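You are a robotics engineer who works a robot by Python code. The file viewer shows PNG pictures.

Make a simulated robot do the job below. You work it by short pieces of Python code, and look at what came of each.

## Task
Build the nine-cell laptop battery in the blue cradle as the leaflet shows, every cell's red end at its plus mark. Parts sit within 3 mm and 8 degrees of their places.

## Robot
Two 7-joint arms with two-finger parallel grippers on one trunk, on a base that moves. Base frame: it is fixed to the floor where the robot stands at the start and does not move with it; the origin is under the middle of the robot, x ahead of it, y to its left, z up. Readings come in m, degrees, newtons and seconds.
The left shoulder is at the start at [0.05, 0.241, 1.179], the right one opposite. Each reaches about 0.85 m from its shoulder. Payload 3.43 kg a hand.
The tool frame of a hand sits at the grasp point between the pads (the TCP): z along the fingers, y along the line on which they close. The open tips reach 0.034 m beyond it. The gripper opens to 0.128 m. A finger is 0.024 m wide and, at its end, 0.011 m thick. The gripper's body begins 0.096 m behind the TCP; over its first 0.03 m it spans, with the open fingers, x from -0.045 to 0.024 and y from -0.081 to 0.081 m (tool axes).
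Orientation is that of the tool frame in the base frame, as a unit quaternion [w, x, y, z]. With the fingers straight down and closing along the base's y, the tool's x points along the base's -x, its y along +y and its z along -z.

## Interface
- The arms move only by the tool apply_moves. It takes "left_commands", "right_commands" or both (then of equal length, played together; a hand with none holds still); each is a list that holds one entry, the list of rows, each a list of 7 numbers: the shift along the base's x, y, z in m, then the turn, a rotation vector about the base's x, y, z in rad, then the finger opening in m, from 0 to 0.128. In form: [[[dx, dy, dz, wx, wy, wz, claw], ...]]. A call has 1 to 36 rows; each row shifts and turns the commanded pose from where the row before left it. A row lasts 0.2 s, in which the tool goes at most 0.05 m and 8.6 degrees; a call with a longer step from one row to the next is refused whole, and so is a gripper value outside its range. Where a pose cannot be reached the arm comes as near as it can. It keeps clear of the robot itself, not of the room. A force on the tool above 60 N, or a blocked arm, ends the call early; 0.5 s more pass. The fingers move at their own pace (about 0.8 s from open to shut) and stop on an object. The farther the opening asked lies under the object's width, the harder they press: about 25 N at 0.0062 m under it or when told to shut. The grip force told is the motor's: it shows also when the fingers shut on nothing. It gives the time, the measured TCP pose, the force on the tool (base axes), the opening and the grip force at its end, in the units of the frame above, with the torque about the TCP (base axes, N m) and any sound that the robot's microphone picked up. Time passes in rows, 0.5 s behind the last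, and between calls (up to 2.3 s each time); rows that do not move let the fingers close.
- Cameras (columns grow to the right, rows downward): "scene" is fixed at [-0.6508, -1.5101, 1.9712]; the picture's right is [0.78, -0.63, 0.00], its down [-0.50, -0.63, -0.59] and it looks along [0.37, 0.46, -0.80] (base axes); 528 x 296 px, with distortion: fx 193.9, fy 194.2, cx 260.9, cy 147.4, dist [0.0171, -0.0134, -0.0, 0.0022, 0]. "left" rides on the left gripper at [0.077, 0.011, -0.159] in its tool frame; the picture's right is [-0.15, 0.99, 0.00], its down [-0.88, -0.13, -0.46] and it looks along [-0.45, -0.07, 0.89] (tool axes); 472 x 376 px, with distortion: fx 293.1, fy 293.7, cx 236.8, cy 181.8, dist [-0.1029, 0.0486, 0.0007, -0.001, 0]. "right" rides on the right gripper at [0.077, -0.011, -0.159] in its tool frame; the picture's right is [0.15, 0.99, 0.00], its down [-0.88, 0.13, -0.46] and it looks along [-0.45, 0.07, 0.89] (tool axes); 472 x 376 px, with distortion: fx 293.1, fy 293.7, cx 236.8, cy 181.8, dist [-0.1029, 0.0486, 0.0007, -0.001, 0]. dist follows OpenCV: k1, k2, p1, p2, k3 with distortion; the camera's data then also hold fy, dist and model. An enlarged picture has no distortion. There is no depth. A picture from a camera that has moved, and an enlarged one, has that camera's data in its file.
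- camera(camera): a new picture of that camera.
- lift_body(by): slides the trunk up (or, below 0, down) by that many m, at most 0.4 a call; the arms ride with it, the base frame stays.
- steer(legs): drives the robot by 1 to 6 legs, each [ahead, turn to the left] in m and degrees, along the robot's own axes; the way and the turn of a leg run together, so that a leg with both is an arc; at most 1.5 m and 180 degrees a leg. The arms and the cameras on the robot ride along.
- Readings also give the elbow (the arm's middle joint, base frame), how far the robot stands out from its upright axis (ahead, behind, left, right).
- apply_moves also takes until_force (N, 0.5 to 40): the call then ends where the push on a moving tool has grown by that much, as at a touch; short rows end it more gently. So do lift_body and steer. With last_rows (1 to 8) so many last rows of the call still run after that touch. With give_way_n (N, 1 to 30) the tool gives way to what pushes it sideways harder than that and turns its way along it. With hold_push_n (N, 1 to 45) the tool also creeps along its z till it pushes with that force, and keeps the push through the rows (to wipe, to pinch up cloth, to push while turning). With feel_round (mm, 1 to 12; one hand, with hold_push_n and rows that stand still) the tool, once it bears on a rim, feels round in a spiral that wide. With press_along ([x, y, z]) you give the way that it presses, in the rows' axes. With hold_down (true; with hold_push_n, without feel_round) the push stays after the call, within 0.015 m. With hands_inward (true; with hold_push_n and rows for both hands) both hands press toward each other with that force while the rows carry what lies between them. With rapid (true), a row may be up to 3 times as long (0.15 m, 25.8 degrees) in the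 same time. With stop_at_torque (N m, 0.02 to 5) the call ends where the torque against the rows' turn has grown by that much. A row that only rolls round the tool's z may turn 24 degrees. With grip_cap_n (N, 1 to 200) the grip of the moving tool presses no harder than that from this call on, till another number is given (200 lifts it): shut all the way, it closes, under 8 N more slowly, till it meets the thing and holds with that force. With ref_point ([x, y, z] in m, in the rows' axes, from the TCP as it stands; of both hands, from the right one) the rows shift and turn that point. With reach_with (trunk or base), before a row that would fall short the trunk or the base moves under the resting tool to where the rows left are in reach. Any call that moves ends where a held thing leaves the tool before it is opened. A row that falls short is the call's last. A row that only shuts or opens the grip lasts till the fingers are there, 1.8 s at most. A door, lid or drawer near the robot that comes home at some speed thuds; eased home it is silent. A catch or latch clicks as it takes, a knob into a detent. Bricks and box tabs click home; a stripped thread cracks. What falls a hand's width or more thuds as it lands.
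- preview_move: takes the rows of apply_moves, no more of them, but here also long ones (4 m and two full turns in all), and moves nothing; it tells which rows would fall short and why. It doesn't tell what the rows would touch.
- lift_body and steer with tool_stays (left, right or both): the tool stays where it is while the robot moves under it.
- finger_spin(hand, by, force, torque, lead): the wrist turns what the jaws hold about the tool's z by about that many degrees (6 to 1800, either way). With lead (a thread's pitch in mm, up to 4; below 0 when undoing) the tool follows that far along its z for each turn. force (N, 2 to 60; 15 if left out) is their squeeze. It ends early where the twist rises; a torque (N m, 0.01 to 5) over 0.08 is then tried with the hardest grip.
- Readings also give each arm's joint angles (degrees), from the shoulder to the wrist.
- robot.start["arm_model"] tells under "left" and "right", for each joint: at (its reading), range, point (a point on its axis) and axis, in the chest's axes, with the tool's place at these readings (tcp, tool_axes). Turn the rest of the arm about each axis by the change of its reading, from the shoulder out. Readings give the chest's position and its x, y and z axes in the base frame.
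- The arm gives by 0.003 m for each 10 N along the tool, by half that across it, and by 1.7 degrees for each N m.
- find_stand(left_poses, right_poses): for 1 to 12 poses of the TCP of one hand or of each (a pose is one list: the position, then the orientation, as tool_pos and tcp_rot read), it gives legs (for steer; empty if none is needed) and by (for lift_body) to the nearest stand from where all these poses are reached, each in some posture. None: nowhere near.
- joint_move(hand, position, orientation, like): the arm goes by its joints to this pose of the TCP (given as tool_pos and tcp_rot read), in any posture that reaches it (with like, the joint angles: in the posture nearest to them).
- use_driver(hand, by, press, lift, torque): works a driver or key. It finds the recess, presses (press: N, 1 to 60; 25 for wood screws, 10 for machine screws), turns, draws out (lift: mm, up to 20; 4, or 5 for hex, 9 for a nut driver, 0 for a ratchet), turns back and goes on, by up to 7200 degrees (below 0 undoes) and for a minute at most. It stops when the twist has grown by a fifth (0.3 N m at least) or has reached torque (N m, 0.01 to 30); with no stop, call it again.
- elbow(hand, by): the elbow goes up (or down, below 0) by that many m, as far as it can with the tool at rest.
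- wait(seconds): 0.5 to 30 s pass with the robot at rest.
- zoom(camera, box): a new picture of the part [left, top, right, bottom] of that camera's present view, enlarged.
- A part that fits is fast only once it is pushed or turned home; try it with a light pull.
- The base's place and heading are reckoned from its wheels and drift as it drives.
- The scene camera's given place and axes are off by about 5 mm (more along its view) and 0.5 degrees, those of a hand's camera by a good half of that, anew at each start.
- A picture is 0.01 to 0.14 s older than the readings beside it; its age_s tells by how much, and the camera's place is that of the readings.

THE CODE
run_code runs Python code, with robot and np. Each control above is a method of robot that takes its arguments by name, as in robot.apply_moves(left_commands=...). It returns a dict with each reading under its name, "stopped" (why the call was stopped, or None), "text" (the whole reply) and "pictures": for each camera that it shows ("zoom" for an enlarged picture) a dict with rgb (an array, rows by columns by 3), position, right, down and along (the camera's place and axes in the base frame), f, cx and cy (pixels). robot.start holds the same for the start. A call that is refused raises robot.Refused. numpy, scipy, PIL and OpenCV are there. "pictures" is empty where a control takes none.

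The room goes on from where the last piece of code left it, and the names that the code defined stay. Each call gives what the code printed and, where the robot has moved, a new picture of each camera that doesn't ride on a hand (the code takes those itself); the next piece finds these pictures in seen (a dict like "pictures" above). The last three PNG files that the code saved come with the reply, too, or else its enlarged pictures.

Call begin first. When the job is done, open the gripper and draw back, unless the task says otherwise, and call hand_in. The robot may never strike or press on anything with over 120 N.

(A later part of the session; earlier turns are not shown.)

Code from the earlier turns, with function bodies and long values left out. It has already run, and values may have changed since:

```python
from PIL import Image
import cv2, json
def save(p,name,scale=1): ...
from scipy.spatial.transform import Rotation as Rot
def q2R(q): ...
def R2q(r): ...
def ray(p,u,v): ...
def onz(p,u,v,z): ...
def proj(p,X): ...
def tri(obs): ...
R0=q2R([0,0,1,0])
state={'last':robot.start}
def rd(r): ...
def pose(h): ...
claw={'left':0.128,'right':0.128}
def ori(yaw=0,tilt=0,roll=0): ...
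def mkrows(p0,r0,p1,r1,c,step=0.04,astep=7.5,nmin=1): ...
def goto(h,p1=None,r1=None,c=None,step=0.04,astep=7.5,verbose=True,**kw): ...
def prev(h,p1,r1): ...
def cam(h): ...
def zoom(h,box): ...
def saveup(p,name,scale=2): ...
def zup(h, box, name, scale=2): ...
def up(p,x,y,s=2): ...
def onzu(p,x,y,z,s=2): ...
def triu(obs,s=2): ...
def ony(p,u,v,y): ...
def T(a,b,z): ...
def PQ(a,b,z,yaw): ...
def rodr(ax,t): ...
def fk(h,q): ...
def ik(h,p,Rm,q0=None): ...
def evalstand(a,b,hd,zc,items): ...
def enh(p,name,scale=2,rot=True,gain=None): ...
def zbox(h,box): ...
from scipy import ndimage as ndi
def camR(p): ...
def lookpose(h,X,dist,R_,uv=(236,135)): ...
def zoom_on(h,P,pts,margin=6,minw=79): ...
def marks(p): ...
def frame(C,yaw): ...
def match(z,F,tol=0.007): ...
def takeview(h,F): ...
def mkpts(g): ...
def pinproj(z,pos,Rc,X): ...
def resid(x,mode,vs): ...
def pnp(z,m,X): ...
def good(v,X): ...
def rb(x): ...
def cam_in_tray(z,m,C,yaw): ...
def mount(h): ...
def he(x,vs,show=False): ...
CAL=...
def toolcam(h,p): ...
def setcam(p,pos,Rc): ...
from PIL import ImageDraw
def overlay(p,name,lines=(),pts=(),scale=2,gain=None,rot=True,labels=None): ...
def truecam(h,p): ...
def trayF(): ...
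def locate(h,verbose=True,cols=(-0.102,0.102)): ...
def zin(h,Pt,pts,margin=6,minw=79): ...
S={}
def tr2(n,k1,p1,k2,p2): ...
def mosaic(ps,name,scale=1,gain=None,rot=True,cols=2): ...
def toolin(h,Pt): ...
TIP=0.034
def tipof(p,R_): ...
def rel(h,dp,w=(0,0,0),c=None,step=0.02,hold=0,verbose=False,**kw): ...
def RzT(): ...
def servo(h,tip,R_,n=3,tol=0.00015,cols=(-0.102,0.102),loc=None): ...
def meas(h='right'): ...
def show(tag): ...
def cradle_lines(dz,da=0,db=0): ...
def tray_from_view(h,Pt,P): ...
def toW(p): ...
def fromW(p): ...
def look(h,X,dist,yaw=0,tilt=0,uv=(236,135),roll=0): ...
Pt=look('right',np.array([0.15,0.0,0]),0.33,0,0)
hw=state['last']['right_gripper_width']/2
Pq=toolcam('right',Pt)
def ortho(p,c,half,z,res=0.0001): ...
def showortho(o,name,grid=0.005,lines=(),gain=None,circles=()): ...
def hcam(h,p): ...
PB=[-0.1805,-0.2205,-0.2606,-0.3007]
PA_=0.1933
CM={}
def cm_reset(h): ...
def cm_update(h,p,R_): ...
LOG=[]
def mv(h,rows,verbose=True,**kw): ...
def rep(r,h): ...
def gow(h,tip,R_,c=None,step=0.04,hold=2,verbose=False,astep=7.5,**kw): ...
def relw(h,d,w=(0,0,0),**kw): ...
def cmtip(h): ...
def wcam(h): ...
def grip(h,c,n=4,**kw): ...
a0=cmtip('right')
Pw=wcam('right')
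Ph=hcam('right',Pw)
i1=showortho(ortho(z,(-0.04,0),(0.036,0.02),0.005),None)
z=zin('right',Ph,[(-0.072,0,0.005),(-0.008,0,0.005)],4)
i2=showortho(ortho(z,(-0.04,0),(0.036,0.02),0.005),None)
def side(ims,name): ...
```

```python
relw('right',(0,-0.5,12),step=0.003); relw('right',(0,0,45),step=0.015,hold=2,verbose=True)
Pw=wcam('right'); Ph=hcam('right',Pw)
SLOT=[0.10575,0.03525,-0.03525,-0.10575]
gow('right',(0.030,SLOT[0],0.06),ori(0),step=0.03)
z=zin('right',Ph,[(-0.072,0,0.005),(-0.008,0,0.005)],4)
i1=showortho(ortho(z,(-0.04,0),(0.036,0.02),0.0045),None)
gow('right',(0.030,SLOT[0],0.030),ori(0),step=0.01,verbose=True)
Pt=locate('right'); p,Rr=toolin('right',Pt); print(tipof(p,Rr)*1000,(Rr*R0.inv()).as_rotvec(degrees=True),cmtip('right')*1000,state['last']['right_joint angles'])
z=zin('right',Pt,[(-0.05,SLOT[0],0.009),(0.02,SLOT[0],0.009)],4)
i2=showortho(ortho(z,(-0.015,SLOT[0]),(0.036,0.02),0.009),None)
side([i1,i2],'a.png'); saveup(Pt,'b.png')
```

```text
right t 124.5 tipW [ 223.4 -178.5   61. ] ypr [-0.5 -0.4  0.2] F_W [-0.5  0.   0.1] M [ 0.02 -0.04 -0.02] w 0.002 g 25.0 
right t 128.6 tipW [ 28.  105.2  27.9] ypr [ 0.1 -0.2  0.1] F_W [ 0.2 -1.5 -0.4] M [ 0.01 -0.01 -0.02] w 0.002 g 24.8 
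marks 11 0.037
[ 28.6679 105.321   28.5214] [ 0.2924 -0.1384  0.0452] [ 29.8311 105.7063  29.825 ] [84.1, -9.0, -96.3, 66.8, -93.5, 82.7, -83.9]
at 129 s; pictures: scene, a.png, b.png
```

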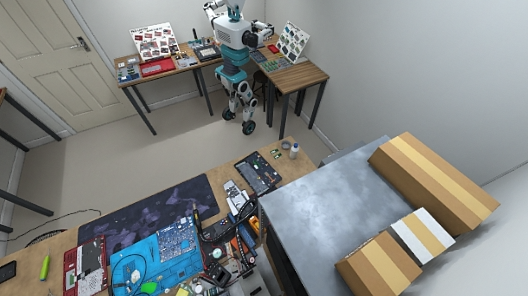

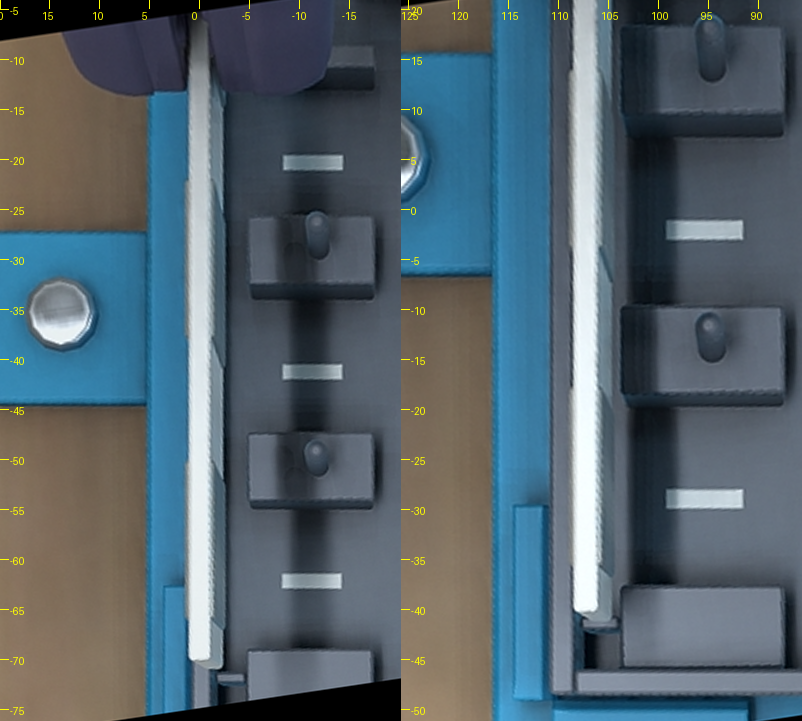

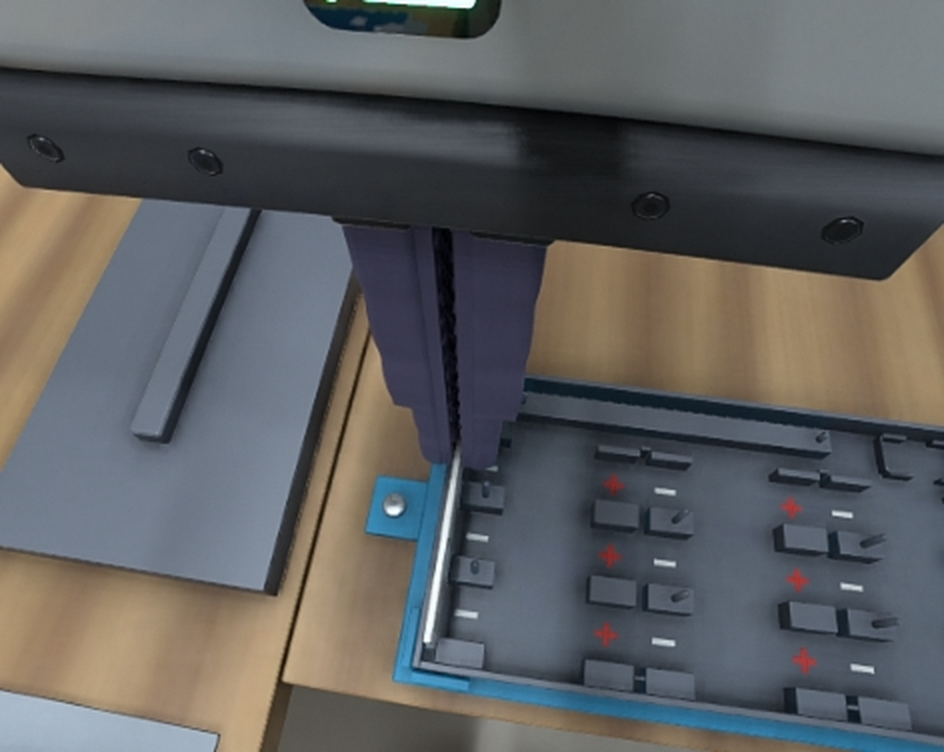

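```python
def partpose(h,Pt,off):
    "tray-frame position of the point off (hand frame), and the hand frame's rotation"
    p,Rr=toolin(h,Pt); RH=Rr*R0.inv()
    return tipof(p,Rr)+RH.apply(off),RH
def servo(h,off,tgt,RH_t,n=6,tol=(0.3,0.3,1.0),rtol=(0.4,0.4,0.25),loc=None,gain=0.8):
    for i in range(n+1):
        Pt=loc() if loc else locate(h,False)
        X,RH=partpose(h,Pt,off); e=(np.array(tgt)-X)*1000; w=(RH_t*RH.inv()).as_rotvec(degrees=True)
        print('  err',e.round(2),'rot',w.round(2))
        if i==n or (np.all(np.abs(e)<tol) and np.all(np.abs(w)<rtol)): break
        g=np.where(np.abs(e)>2,1,gain); w=np.where(np.abs(w)>np.array(rtol)*0.6,w*gain,0); e=np.where(np.abs(e)>np.array(tol)*0.5,e*g,0)
        v=RH.apply(off)*1000
        relw(h,e+v-Rot.from_rotvec(w,degrees=True).apply(v),w,step=0.004,hold=2)
    return Pt
I3=Rot.identity()
off=np.array([-0.030,0,-0.0135])
Pt=servo('right',off,(0,0.1058,0.0112),I3)
z=zin('right',Pt,[(-0.05,SLOT[0],0.009),(0.02,SLOT[0],0.009)],4)
i1=showortho(ortho(z,(-0.015,SLOT[0]),(0.036,0.02),0.009),None)
r=relw('right',(0,0,-14),step=0.0006,until_force=2.5,verbose=True)
Pt=locate('right'); print(partpose('right',Pt,off)[0]*1000)
z=zin('right',Pt,[(-0.05,SLOT[0],0.009),(0.02,SLOT[0],0.009)],4)
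i2=showortho(ortho(z,(-0.015,SLOT[0]),(0.036,0.02),0.009),None)
side([i1,i2],'a.png')
```

```text
err [ 1.31  0.43 -3.82] rot [-0.31  0.14 -0.05]
  err [ 0.06 -1.08 -0.1 ] rot [-0.23  0.06 -0.05]
  err [-0.23 -0.05 -0.27] rot [ 0.22 -0.15 -0.08]
right t 135.5 tipW [ 30.8 106.3  12.1] ypr [-0.  -0.  -0.3] F_W [ 0.6  0.2 -0.2] M [-0.    0.01  0.  ] w 0.002 g 24.7 STOP stopped in row 24 (right hand): the force on the tool changed by as much as was asked; the comm
marks 11 0.069
[  0.774  105.6962  -0.6383]
at 136 s; pictures: scene, a.png
```

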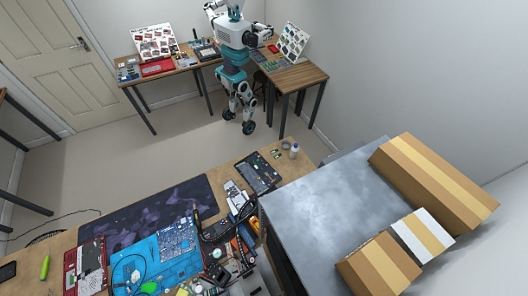

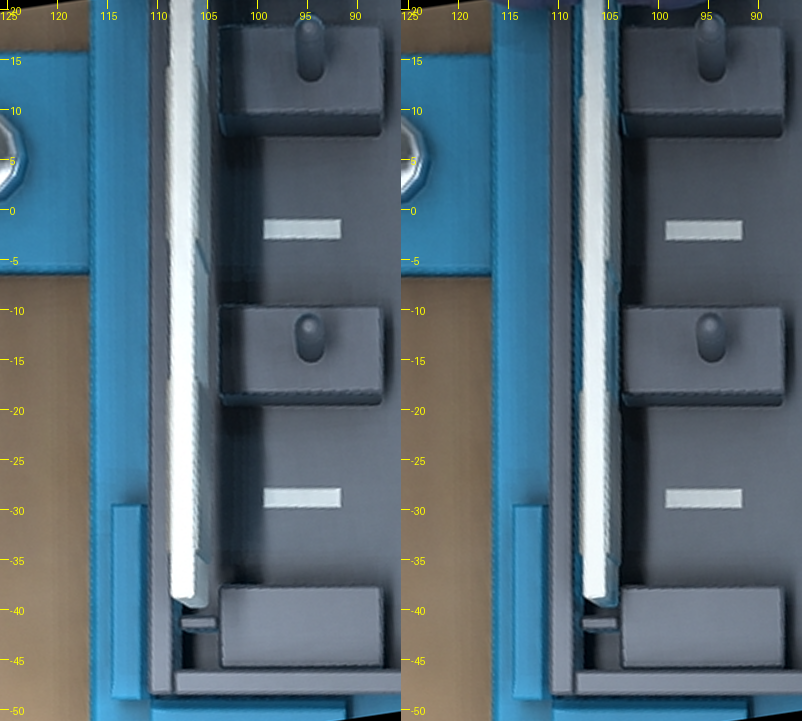

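```python
r=relw('right',(0,0,-3.5),step=0.0004,until_force=7,verbose=True)
Pt=locate('right'); print(partpose('right',Pt,off)[0]*1000)
grip('right',0.007,3)
relw('right',(0,0,15),step=0.004); relw('right',(0,0,30),step=0.015,hold=2,c=0.016)
Pt=locate('right')
z=zin('right',Pt,[(-0.05,SLOT[0],0.009),(0.05,SLOT[0],0.009)],4)
showortho(ortho(z,(0,SLOT[0]),(0.05,0.02),0.018,0.000125),'a.png',lines=[[(-0.04,SLOT[0]),(0.04,SLOT[0])]])
```

```text
right t 138.0 tipW [ 30.8 106.2  12.1] ypr [-0.  -0.  -0.3] F_W [-0.3  1.3  0.8] M [ 0.    0.03 -0.02] w 0.002 g 25.2 STOP stopped in row 9 (right hand): the force on the tool changed by as much as was asked; the comma
marks 11 0.072
[  0.7855 105.705   -0.7039]
right t 139.2 tipW [ 30.9 106.1  12.1] ypr [-0.  -0.  -0.3] F_W [0.4 0.4 0.2] M [-0.01 -0.02  0.  ] w 0.008 g 0.1 
marks 16 0.044
at 141 s; pictures: scene, a.png
```

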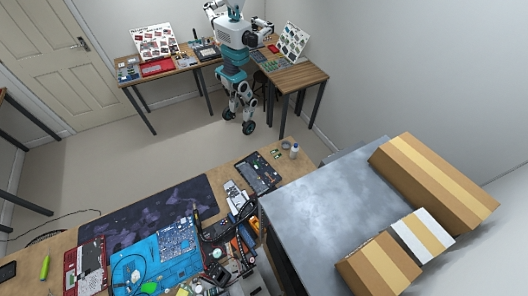

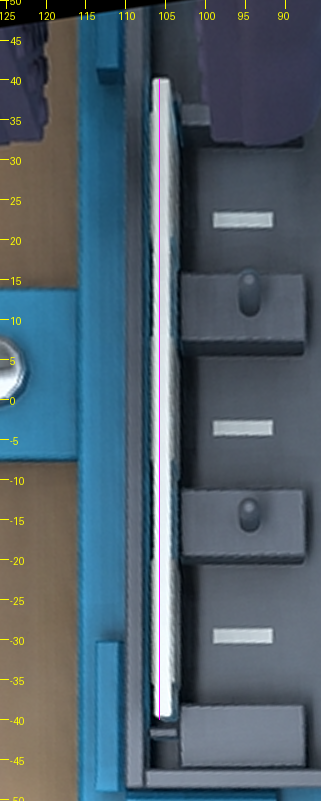

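```python
def plate_meas(h,ztop):
    Ph=hcam(h,cam(h)); z=zin(h,Ph,[(-0.074,0,ztop),(-0.010,0,ztop)],4)
    o=ortho(z,(-0.046,0),(0.03,0.008),ztop); img,aa,bb=o
    g=ndi.gaussian_filter(img.astype(float).min(2),(2,0.7))
    rows=[]
    top=np.median(g[(aa<-0.02)&(aa>-0.06)].max(1))
    for i in range(len(aa)):
        row=g[i]; j=row.argmax()
        if row[j]<0.86*top: continue
        m=row>0.9*row[j]; l=j;r_=j
        while l>0 and m[l-1]: l-=1
        while r_<len(bb)-1 and m[r_+1]: r_+=1
        if 0.0013<bb[l]-bb[r_]<0.0026: rows.append((aa[i],(bb[l]+bb[r_])/2))
    rows=np.array(rows); k=np.polyfit(rows[:,0],rows[:,1],1)
    prof=np.array([g[i,np.abs(bb-np.polyval(k,aa[i]))<0.0005].mean() for i in range(len(aa))])
    ok=np.where(prof>0.85*np.median(prof[(aa<-0.055)&(aa>-0.065)]))[0]; aend=aa[ok[-1]]
    print('  plate: near end %.1f, b at tips %.2f, b mid %.2f, yaw %.2f, n %d'%(aend*1000,k[1]*1000,np.polyval(k,-0.03)*1000,np.degrees(k[0]),len(rows)))
    return aend,k,showortho(o,None,lines=[[(aend,np.polyval(k,aend)-0.003),(aend,np.polyval(k,aend)+0.003)],[(-0.03,np.polyval(k,-0.03)),(-0.04,np.polyval(k,-0.04))]])
def pick_plate(i):
    h='right'
    t=cmtip(h); gow(h,(t[0],t[1],0.06),ori(0),c=0.016,hold=0)
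    gow(h,(PA_+0.030,PB[i],0.06),ori(0),step=0.035,hold=0)
    gow(h,(PA_+0.030,PB[i],0.012),ori(0),step=0.012); wcam(h)
    gow(h,(PA_+0.030,PB[i],0.0042),ori(0),step=0.003); Pw=wcam(h)
    ims=[]
    for it in range(4):
        aend,k,im=plate_meas(h,0.0045); ims.append(im)
        da=(aend+0.070)*1000; db=np.polyval(k,-0.02)*1000; dy=np.degrees(k[0])
        if abs(da)<0.9 and abs(db)<0.55 and abs(dy)<0.5: break
        if abs(da)>4 or abs(db)>4: raise Exception('odd')
        relw(h,(da*0.7,db*0.8,0),(0,0,dy*0.7 if abs(dy)>0.3 else 0),hold=2)
    grip(h,0.006,3,verbose=False); r=grip(h,0.0,4,grip_cap_n=20)
    relw(h,(0,0,12),step=0.003); relw(h,(0,0,44),step=0.015,hold=2,verbose=True)
    aend,k,im=plate_meas(h,0.0045); ims.append(im); side(ims,'a.png')
    return aend,k
aend,k=pick_plate(1)
```

```text
plate: near end -69.0, b at tips 0.97, b mid 0.95, yaw 0.04, n 500
  plate: near end -70.2, b at tips -0.21, b mid -0.24, yaw 0.06, n 508
right t 150.6 tipW [ 223.9 -219.8    4.1] ypr [ 0.1 -0.1  0.2] F_W [-0.9  0.4  0.6] M [-0.    0.02  0.  ] w 0.0018 g 24.9 
right t 152.8 tipW [ 224.4 -221.1   61.2] ypr [ 0.1 -0.1  0.2] F_W [0.3 0.2 0.9] M [ 0.   -0.06 -0.03] w 0.0018 g 24.9 
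  plate: near end -70.2, b at tips 0.21, b mid 0.16, yaw 0.10, n 496
at 153 s; pictures: scene, a.png
```

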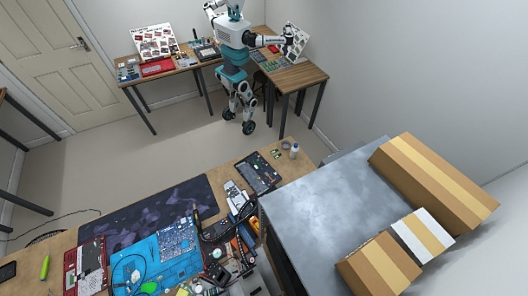

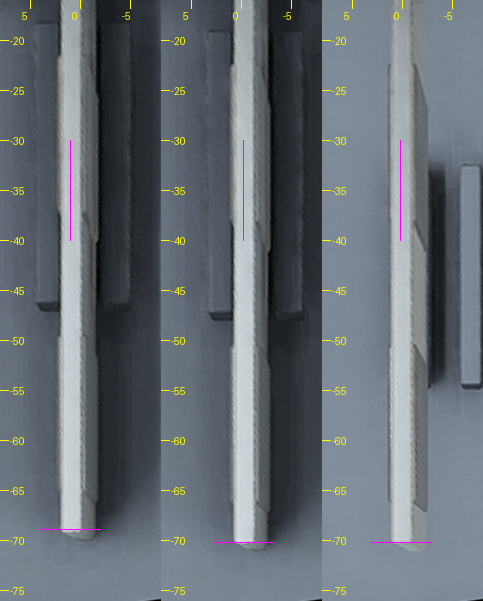

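```python
def place_plate(i,aend,k):
    h='right'
    off=np.array([aend+0.0399,np.polyval(k,-0.03),-0.0133])
    gow(h,(-off[0],SLOT[i],0.06),ori(0),step=0.03,hold=0)
    gow(h,(-off[0],SLOT[i],0.028),ori(0),step=0.01)
    Pt=servo(h,off,(0,SLOT[i],0.0112),Rot.from_euler('z',-k[0]),n=8)
    r=relw(h,(0,0,-14),step=0.0006,until_force=2.5,verbose=True)
    Pt=locate(h); X=partpose(h,Pt,off)[0]; print('bottom at',X*1000)
    if X[2]>0.0015:
        z=zin(h,Pt,[(-0.05,SLOT[i],0.009),(0.02,SLOT[i],0.009)],4); saveup(z,'a.png'); return False
    grip(h,0.007,3,verbose=False)
    relw(h,(0,0,15),step=0.004); relw(h,(0,0,30),step=0.015,hold=2,c=0.016)
    Pt=locate(h)
    z=zin(h,Pt,[(-0.05,SLOT[i],0.009),(0.05,SLOT[i],0.009)],4)
    im=showortho(ortho(z,(0,SLOT[i]),(0.05,0.02),0.018,0.000125),'b.png',lines=[[(-0.04,SLOT[i]),(0.04,SLOT[i])]])
    return True
print(place_plate(1,aend,k))
```

```text
err [-0.2  -0.45 -3.27] rot [-0.22  0.19 -0.11]
  err [ 0.06  0.2  -0.58] rot [ 0.27 -0.08 -0.06]
right t 163.1 tipW [29.4 36.6 11.3] ypr [-0.  -0.  -0.2] F_W [-0.1  1.  -0.1] M [ 0.05 -0.12 -0.01] w 0.0018 g 24.6 STOP stopped in row 24 (right hand): the force on the tool changed by as much as was asked; the comm
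   >> ['heard: snap']
marks 12 0.068
bottom at [ 0.1792 35.5779 -1.1277]
marks 18 0.066
True
at 166 s; pictures: scene, b.png
```

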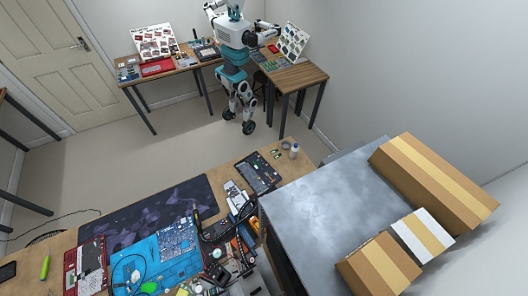

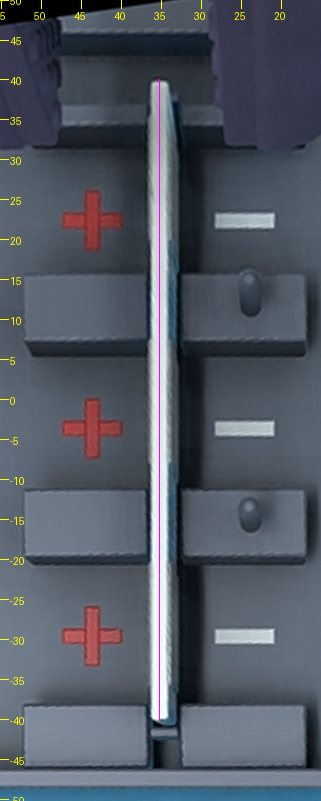

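```python
h='right'
gow(h,(0,0.1092,0.05),ori(0),c=0.0,step=0.02)
gow(h,(0,0.1092,0.025),ori(0),step=0.008)
Pt=servo(h,np.zeros(3),(0,0.1092,0.0215),I3,n=3,tol=(1,0.6,1))
r=relw(h,(0,0,-7),step=0.0005,until_force=5,verbose=True)
Pt=locate(h); print(partpose(h,Pt,np.zeros(3))[0]*1000); saveup(Pt,'a.png')
```

```text
err [-0.49  0.86 -4.26] rot [-0.22  0.26 -0.03]
  err [ 0.03 -0.56  0.04] rot [-0.44 -0.4  -0.02]
  err [-1.06  0.11 -0.12] rot [ 0.25 -0.11  0.02]
  err [ 0.89 -0.95 -0.41] rot [-0.33  0.11 -0.08]
right t 174.1 tipW [ -0.1 108.7  18.5] ypr [-0.1 -0.3  0.1] F_W [ 0.2  0.4 -0.2] M [-0.02 -0.04 -0.01] w 0.0001 g 0.1 STOP stopped in row 12 (right hand): the force on the tool changed by as much as was asked; the comm
   >> ['heard: snap']
marks 9 0.049
[ -1.2017 109.2448  18.9465]
at 174 s; pictures: scene, a.png
```

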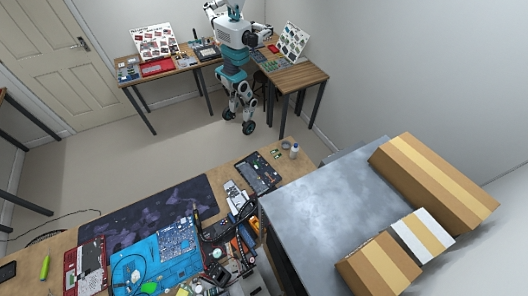

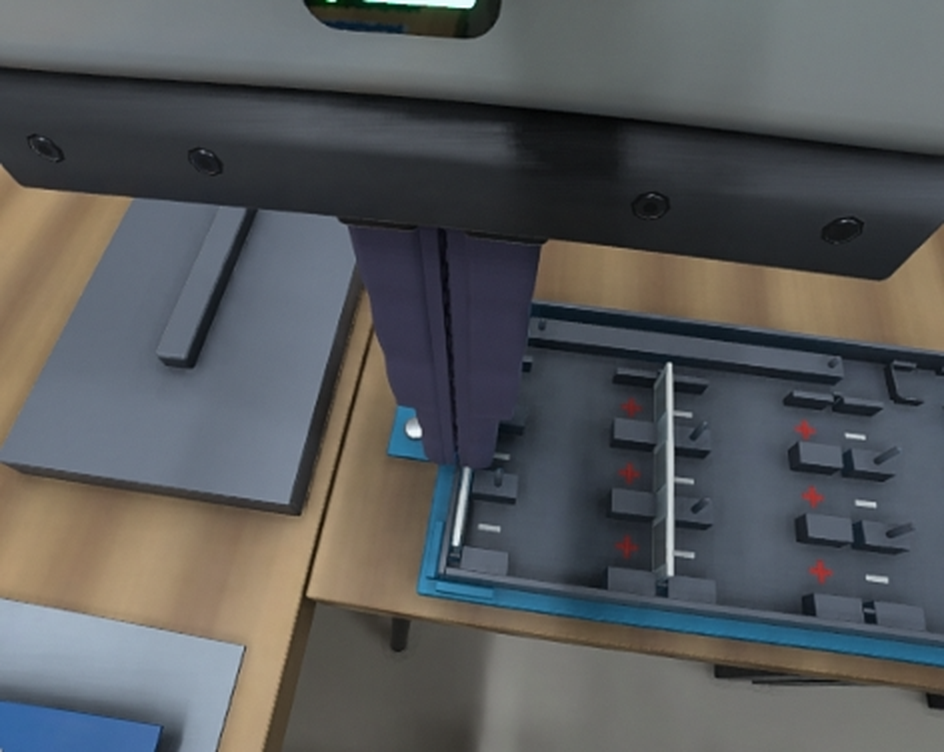

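```python
relw(h,(0,0,12),step=0.004)
aend,k=pick_plate(2)
print(place_plate(2,aend,k))
```

```text
plate: near end -70.1, b at tips 0.79, b mid 0.79, yaw 0.00, n 509
  plate: near end -70.1, b at tips 0.78, b mid 0.78, yaw 0.01, n 509
  plate: near end -69.7, b at tips -0.65, b mid -0.64, yaw -0.01, n 501
  plate: near end -70.6, b at tips -0.15, b mid -0.17, yaw 0.04, n 508
right t 186.6 tipW [ 224.5 -259.4    4.7] ypr [-0.   0.1 -0.1] F_W [0.6 0.2 0. ] M [0.02 0.02 0.  ] w 0.0022 g 25.0 
right t 189.0 tipW [ 224.8 -260.6   59.7] ypr [-0.   0.1 -0. ] F_W [0.4 0.2 0.6] M [ 0.   -0.02 -0.02] w 0.0022 g 24.6 
  plate: near end -70.5, b at tips 0.19, b mid 0.13, yaw 0.11, n 495
  err [-0.35  0.96 -3.79] rot [-0.22 -0.21 -0.07]
  err [-0.01 -0.56 -0.7 ] rot [-0.19 -0.2  -0.05]
  err [0.6  0.47 0.2 ] rot [-0.23 -0.15 -0.06]
  err [-0.94  0.12  0.46] rot [-0.22 -0.19 -0.05]
  err [ 0.34  0.33 -0.48] rot [-0.26 -0.07 -0.06]
  err [ 0.41 -0.42  0.04] rot [ 0.46  0.03 -0.06]
  err [-0.63  0.54 -0.04] rot [-0.21 -0.21 -0.04]
  err [ 0.6  -0.27  0.14] rot [-0.26 -0.17 -0.07]
  err [-0.23  0.26  0.19] rot [-0.24 -0.25 -0.07]
right t 203.3 tipW [ 31.  -34.7  12.4] ypr [-0.   0.1  0.2] F_W [-1.3 -0.7  1.4] M [0.01 0.03 0.01] w 0.0022 g 25.1 STOP stopped in row 22 (right hand): the force on the tool changed by as much as was asked; the comm
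   >> ['heard: snap']
marks 7 0.03
bottom at [  0.0654 -34.9209  -0.8824]
marks 13 0.07
True
at 207 s; pictures: scene, a.png, b.png
```

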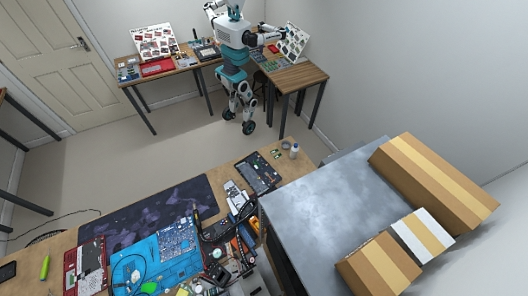

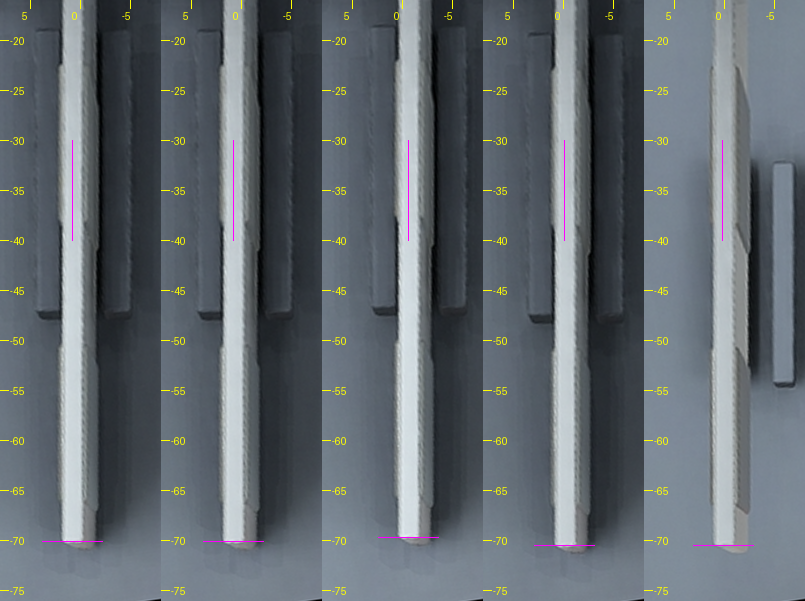

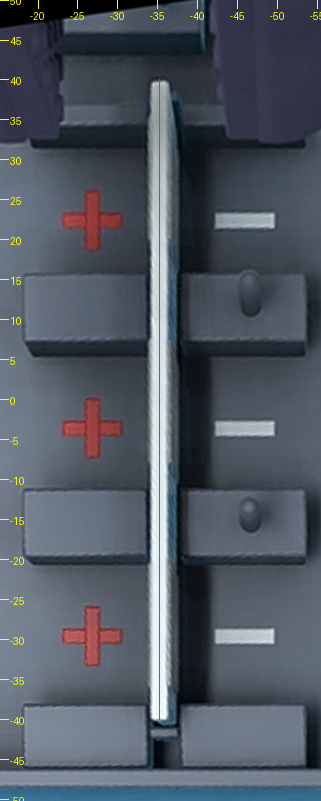

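```python
import inspect
def pick_plate(i,zt=0.0055):
    h='right'
    t=cmtip(h); gow(h,(t[0],t[1],0.06),ori(0),c=0.016,hold=0)
    gow(h,(PA_+0.030,PB[i],0.06),ori(0),step=0.035,hold=0)
    gow(h,(PA_+0.030,PB[i],0.012),ori(0),step=0.012); wcam(h)
    gow(h,(PA_+0.030,PB[i],zt),ori(0),step=0.003); Pw=wcam(h)
    ims=[]
    for it in range(4):
        aend,k,im=plate_meas(h,0.0095-zt); ims.append(im)
        da=(aend+0.070)*1000; db=np.polyval(k,-0.02)*1000; dy=np.degrees(k[0])
        if abs(da)<0.9 and abs(db)<0.6 and abs(dy)<0.5: break
        if abs(da)>4 or abs(db)>4: raise Exception('odd')
        relw(h,(da*0.6,db*0.6,0),(0,0,dy*0.7 if abs(dy)>0.3 else 0),hold=2)
    grip(h,0.006,3,verbose=False); r=grip(h,0.0,4,grip_cap_n=20)
    relw(h,(0,0,12),step=0.003); relw(h,(0,0,44),step=0.015,hold=2,verbose=True)
    aend,k,im=plate_meas(h,0.0095-zt); ims.append(im); side(ims,'a.png')
    return aend,k
servo.__defaults__=(6,(0.35,0.35,1.0),(0.5,0.5,0.25),None,0.55)
aend,k=pick_plate(3)
print(place_plate(3,aend,k))
```

```text
plate: near end -69.3, b at tips 0.48, b mid 0.71, yaw -0.43, n 507
  plate: near end -69.2, b at tips 0.25, b mid 0.18, yaw 0.12, n 504
right t 215.7 tipW [ 222.7 -300.2    5.5] ypr [-0.   0.1  0.2] F_W [ 0.4 -0.3  0.2] M [-0.03 -0.01  0.  ] w 0.0021 g 25.1 
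right t 217.9 tipW [ 223.2 -300.4   60.3] ypr [-0.   0.1  0.2] F_W [-0.5 -0.6 -0.5] M [-0.03 -0.01 -0.02] w 0.0021 g 24.8 
  plate: near end -69.3, b at tips -0.00, b mid -0.05, yaw 0.10, n 501
  err [-0.51  0.65 -3.29] rot [-0.03 -0.13 -0.03]
  err [0.63 0.25 0.27] rot [-0.13 -0.16 -0.02]
  err [ 0.68  0.21 -0.32] rot [-0.1  -0.32 -0.05]
  err [-0.59 -0.15  0.08] rot [ 0.1   0.17 -0.02]
  err [-0.18 -0.01 -1.07] rot [ 0.18  0.32 -0.04]
  err [-0.41  0.08  0.1 ] rot [ 0.18  0.01 -0.03]
  err [-0.26  0.01  0.3 ] rot [ 0.05  0.33 -0.06]
right t 230.1 tipW [  29.6 -105.2   14.1] ypr [-0.  -0.3 -0.2] F_W [0.8 0.8 0. ] M [-0.01  0.09  0.  ] w 0.0021 g 25.0 STOP stopped in row 19 (right hand): the force on the tool changed by as much as was asked; the comm
   >> ['heard: snap']
marks 4 0.021
bottom at [  -0.0904 -105.7381    1.1147]
marks 8 0.036
True
at 233 s; pictures: scene, a.png, b.png
```

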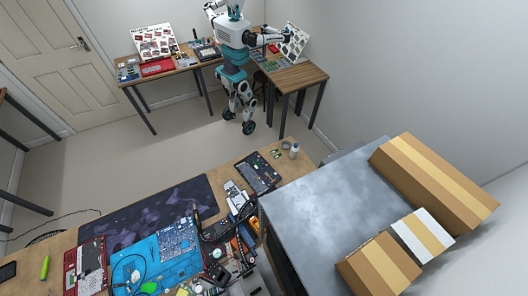

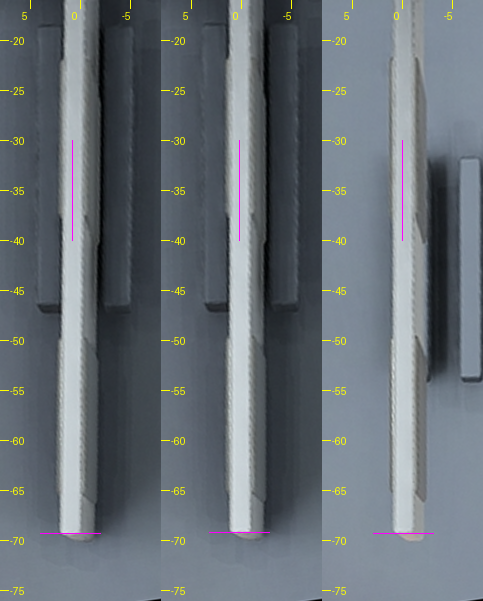

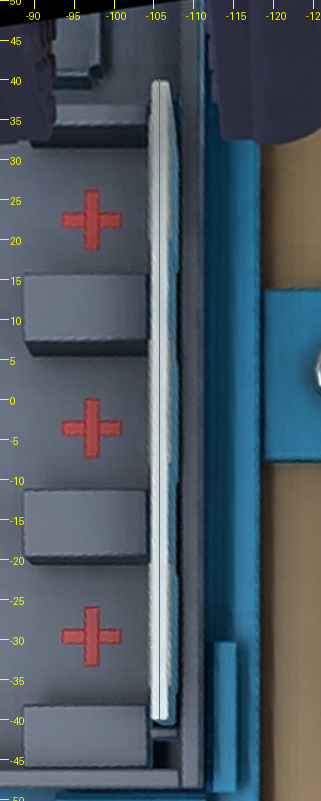

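```python
t=cmtip(h); gow(h,(t[0],t[1],0.10),ori(0),c=0.128)
CC=np.array([0.04,-0.245,0])
box4=[CC+[a,b,0] for a in (-0.10,0.11) for b in (-0.09,0.09)]
Pt=look('right',CC,0.36,-20,-8,uv=(236,115)); S['Q1']=Pt; S['Q1z']=zin('right',Pt,box4); saveup(S['Q1z'],'a.png')
print(state['last']['right_joint angles'])
Pt=look('right',CC+[0.01,0,0],0.33,-90,0,uv=(236,125)); S['Q2']=Pt; S['Q2z']=zin('right',Pt,box4); saveup(S['Q2z'],'b.png')
print(state['last']['right_joint angles'])
showortho(ortho(S['Q1z'],CC,(0.12,0.11),0.001,0.00025),'c.png',grid=0.02)
```

```text
[90.3, 62.4, -81.5, 123.4, -76.8, 95.3, -78.4]
[90.6, 56.5, -87.1, 128.6, -87.8, 92.6, 2.0]
at 239 s; pictures: scene, a.png, b.png, c.png
```

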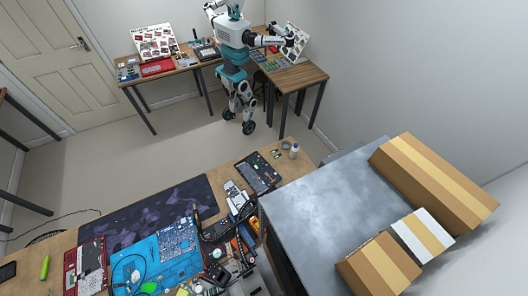

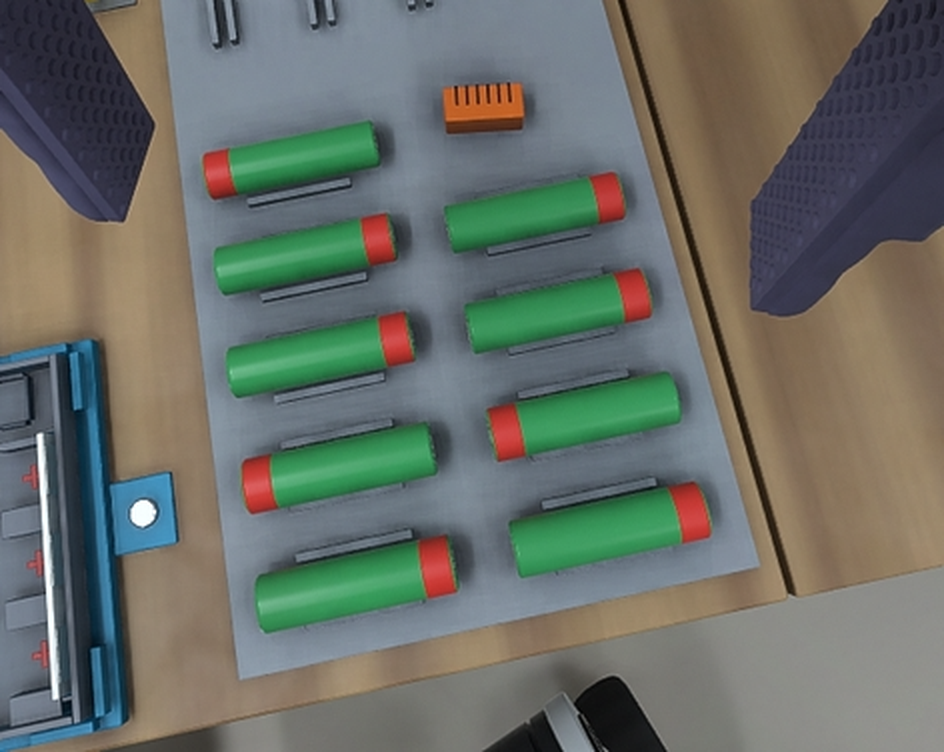

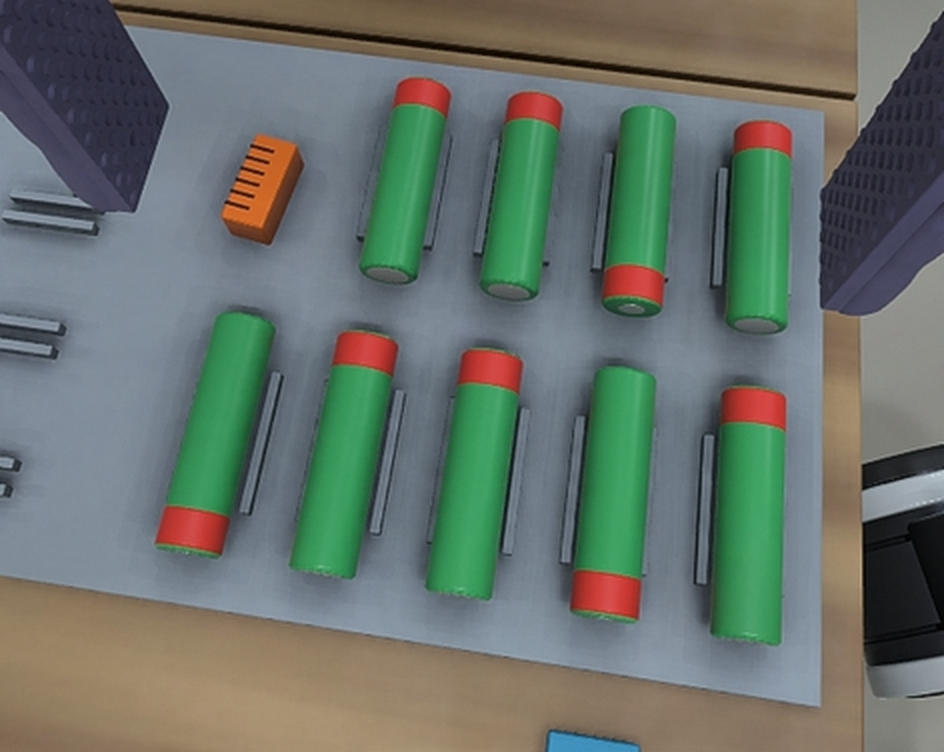

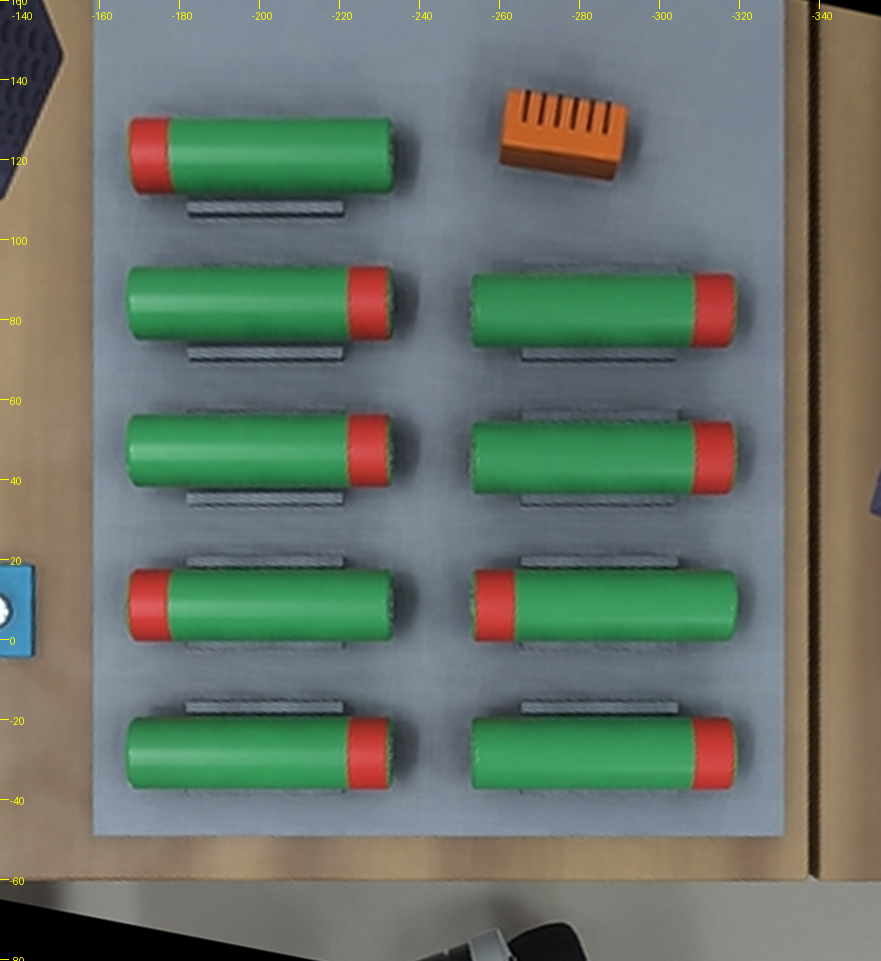

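```python
CELLS={'L1':(0.121,-0.2004,'L'),'L2':(0.0843,-0.2004,'R'),'L3':(0.0473,-0.2004,'R'),'L4':(0.0087,-0.2004,'L'),'L5':(-0.0282,-0.2004,'R'),
       'R2':(0.0824,-0.286,'R'),'R3':(0.0456,-0.286,'R'),'R4':(0.0087,-0.286,'L'),'R5':(-0.0282,-0.286,'R')}
def prevw(h,seq):
    p0,r0=CM[h]['p'],CM[h]['R']; rows=[]
    for tip,R_ in seq:
        p=fromW(np.array(tip)-R_.apply([0,0,TIP])); Rb=RzT()*R_
        rows.append(list(p-p0)+list((Rb*r0.inv()).as_rotvec())+[claw[h]]); p0,r0=p,Rb
    return robot.preview_move(**{h+'_commands':[[[float(x) for x in row] for row in rows]]})['text']
def Ry(d): return Rot.from_euler('y',d,degrees=True)
for n,(a,b,s) in CELLS.items():
    if s=='R': print(n,prevw(h,[((a,b,0.05),ori(-90)),((a,b,-0.003),ori(-90))]))
    else:
        print(n,'+90',prevw(h,[((a,b,0.05),ori(0)),((a,b,0.05),ori(90)),((a,b,-0.003),ori(90))]))
        print(n,'-270',prevw(h,[((a,b,0.05),ori(-180)),((a,b,0.05),ori(-270)),((a,b,-0.003),ori(-270))]))
for b in (0.0705,0,-0.0705):
    print(b,prevw(h,[((-0.028,b,0.05),Ry(15)*ori(-90)),((-0.028,b,0.006),Ry(15)*ori(-90)),((0.028,b,0.05),Ry(15)*ori(-90)),((0.028,b,0.006),Ry(15)*ori(-90))]))
    print(b,'+90',prevw(h,[((0,b,0.05),ori(0)),((-0.028,b,0.05),Ry(15)*ori(90)),((-0.028,b,0.006),Ry(15)*ori(90)),((0.028,b,0.05),Ry(15)*ori(90)),((0.028,b,0.006),Ry(15)*ori(90))]))
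```

```text
L1 +90 right hand would fall short: row 2, 3 (row 2: joint 7 at its end (1 is at the shoulder); short by 0.0 m and 15.0 degrees; another posture of the arm reaches the last pose; with reach_with the robot looks for a place from which the rows are in reach)
L1 -270 every row is in reach
L2 every row is in reach
L3 every row is in reach
L4 +90 every row is in reach
L4 -270 right hand would fall short: row 2, 3 (row 2: joint 6, 7 at its end (1 is at the shoulder); short by 0.002 m and 10.0 degrees; another posture of the arm reaches the last pose; with reach_with the robot looks for a place from which the rows are in reach)
L5 every row is in reach
R2 every row is in reach
R3 every row is in reach
R4 +90 every row is in reach
R4 -270 every row is in reach
R5 right hand would fall short: row 1, 2 (row 1: joint 4 at its end (1 is at the shoulder); short by 0.022 m and 0.0 degrees; another posture of the arm reaches the last pose; with reach_with the robot looks for a place from which the rows are in reach)
0.0705 every row is in reach
0.0705 +90 right hand would fall short: row 3, 4, 5 (row 3: joint 7 at its end (1 is at the shoulder); short by 0.039 m and 2.0 degrees; another posture of the arm reaches the last pose; with reach_with the robot looks for a place from which the rows are in reach)
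0 every row is in reach
0 +90 right hand would fall short: row 4, 5 (row 4: joint 7 at its end (1 is at the shoulder); short by 0.064 m and 0.0 degrees; another posture of the arm reaches the last pose; with reach_with the robot looks for a place from which the rows are in reach)
-0.0705 every row is in reach
-0.0705 +90 right hand would fall short: row 4, 5 (row 4: joint 7 at its end (1 is at the shoulder); short by 0.054 m and 0.0 degrees; another posture of the arm reaches the last pose; with reach_with the robot looks for a place from which the rows are in reach)
at 239 s; pictures: scene
```

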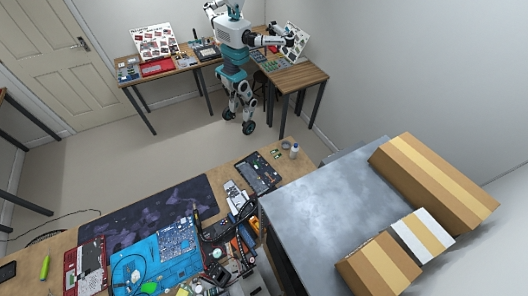

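```python
def cellmask(img):
    a=img.astype(float); R_,G,B=a[...,0],a[...,1],a[...,2]
    s=a.sum(2)+1
    return ((G-np.maximum(R_,B))/s>0.035),((R_-np.maximum(G,B))/s>0.12)
def cell_meas(h,zc):
    "cell axis height zc in the hand frame; gives its near end, sideways place, yaw and whether the near end is red"
    Ph=hcam(h,cam(h)); z=zin(h,Ph,[(-0.045,0.014,zc),(-0.045,-0.014,zc),(0.0,0,zc)],4)
    o=ortho(z,(-0.022,0),(0.024,0.016),zc); img,aa,bb=o
    g,rm=cellmask(img); m=ndi.binary_closing(g|rm,iterations=3)
    lab,n=ndi.label(m); i0=np.abs(aa+0.022).argmin(); m=ndi.binary_fill_holes(lab==lab[i0,len(bb)//2])
    rows=[]
    for i in np.where((aa<-0.0165)&(aa>-0.027))[0]:
        j=np.where(m[i])[0]
        if len(j): rows.append((aa[i],(bb[j[0]]+bb[j[-1]])/2,bb[j[0]]-bb[j[-1]]))
    rows=np.array(rows); bc=np.median(rows[:,1]); wd=np.median(rows[:,2])
    red=rm[(aa<-0.025)&(aa>-0.029)][:,np.abs(bb-bc)<0.005].mean()
    # the lower rim of the end face is the outline toward the camera
    amin=aa[np.where(m[:,np.abs(bb-bc)<0.004].any(1))[0][-1]]
    c=Ph['position']; aend=c[0]+(amin-c[0])*(c[2]-(zc-0.0085))/(c[2]-zc)
    print('  cell: near end %.1f, b %.2f, width %.1f, red near %.2f'%(aend*1000,bc*1000,wd*1000,red))
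    return aend,bc,red>0.5,showortho(o,None,lines=[[(amin,bc-0.004),(amin,bc+0.004)],[(-0.018,bc),(-0.026,bc)]])
ZC=-0.0003
a,b,s=CELLS['L3']
gow(h,(a,b,0.06),ori(-90),c=0.026,step=0.03,hold=0)
gow(h,(a,b,0.013),ori(-90),step=0.012,verbose=True); Pw=wcam(h); tz=tipof(*toolin(h,Pw))[2]; print(tz)
aend,bc,red,im=cell_meas(h,ZC-tz); side([im],'a.png'); saveup(Pw,'b.png')
```

```text
right t 241.8 tipW [  44.9 -200.9   12.7] ypr [-90.1  -0.2   0.1] F_W [-0.5 -0.1  0. ] M [-0.02  0.01  0.  ] w 0.0258 g 0.0 
0.01235815105646846
  cell: near end -31.9, b 2.10, width 18.0, red near 0.00
at 242 s; pictures: scene, a.png, b.png
```

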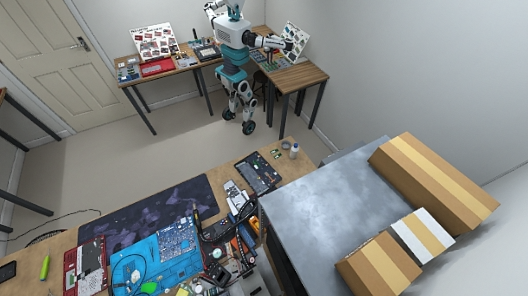

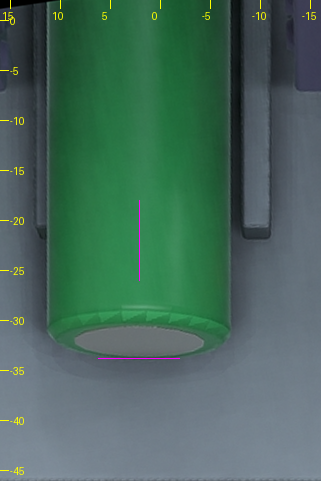

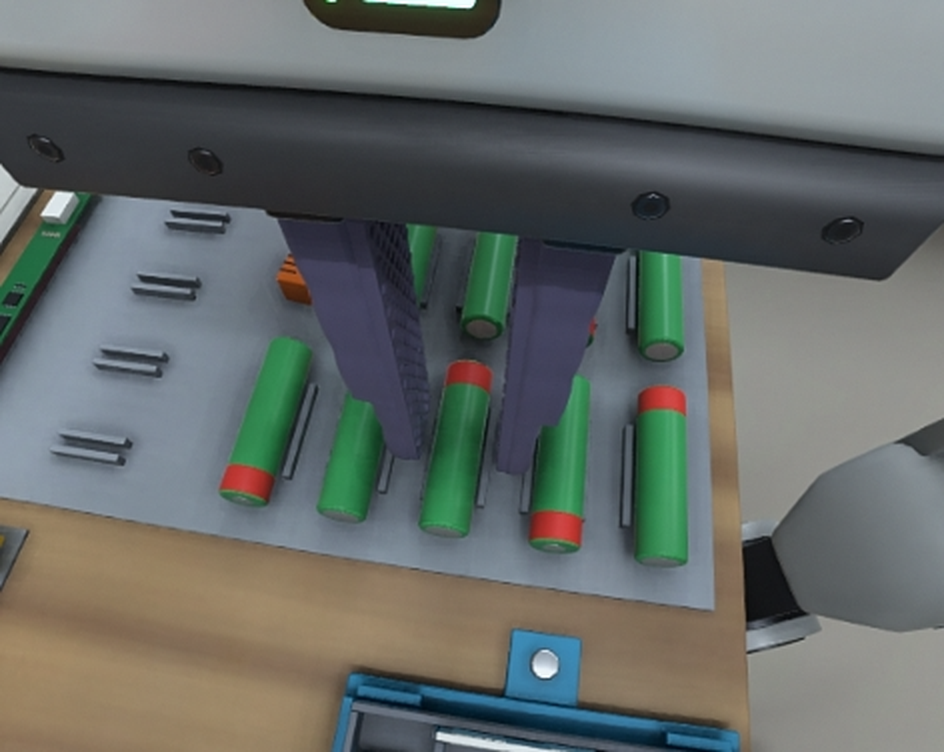

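```python
def relh(h,d,w=(0,0,0),**kw):
    "shift in mm along the hand frame's axes"
    RH=RzT().inv()*CM[h]['R']*R0.inv()
    return relw(h,RH.apply(d),RH.apply(w),**kw)
def tipz(h):
    Pw=wcam(h); return tipof(*toolin(h,Pw))[2]
def grab_cell(h,aend,bc,zgoal=-0.0021):
    ims=[]
    relh(h,((aend+0.0325)*1000*0.8,bc*1000*0.9,0),hold=1)
    relw(h,(0,0,(zgoal-cmtip(h)[2])*1000),step=0.003,hold=2)
    for it in range(4):
        tz=tipz(h); aend,bc,red,im=cell_meas(h,ZC-tz); ims.append(im); print('  tip z %.1f'%(tz*1000))
        if abs(bc)<0.0009 and abs(aend+0.0325)<0.0015 and abs(tz-zgoal)<0.0008: break
        relh(h,((aend+0.0325)*1000*0.6,bc*1000*0.6,(zgoal-tz)*600),hold=2)
    grip(h,0.021,2,verbose=False); r=grip(h,0.010,4,grip_cap_n=18)
    relw(h,(0,0,12),step=0.004); relw(h,(0,0,48),step=0.016,hold=2,verbose=True)
    aend,bc,red,im=cell_meas(h,ZC-tz); ims.append(im); side(ims,'a.png')
    return np.array([aend+0.0325,bc,ZC-tz]),red
off,red=grab_cell(h,aend,bc); print(off,red)
```

```text
cell: near end -32.1, b -0.20, width 18.0, red near 0.00
  tip z -2.8
right t 246.3 tipW [  48.6 -200.8   -3.2] ypr [-90.1  -0.2   0.1] F_W [-0.4 -0.3 -0.6] M [ 0.   -0.01 -0.02] w 0.0169 g 14.4 
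right t 248.3 tipW [  50.4 -200.4   57.3] ypr [-90.1  -0.2   0.1] F_W [ 0.7 -0.6 -0.1] M [ 0.03 -0.   -0.02] w 0.0169 g 14.6 
  cell: near end -32.2, b 0.10, width 18.2, red near 0.00
[0.0003 0.0001 0.0025] False
at 248 s; pictures: scene, a.png
```

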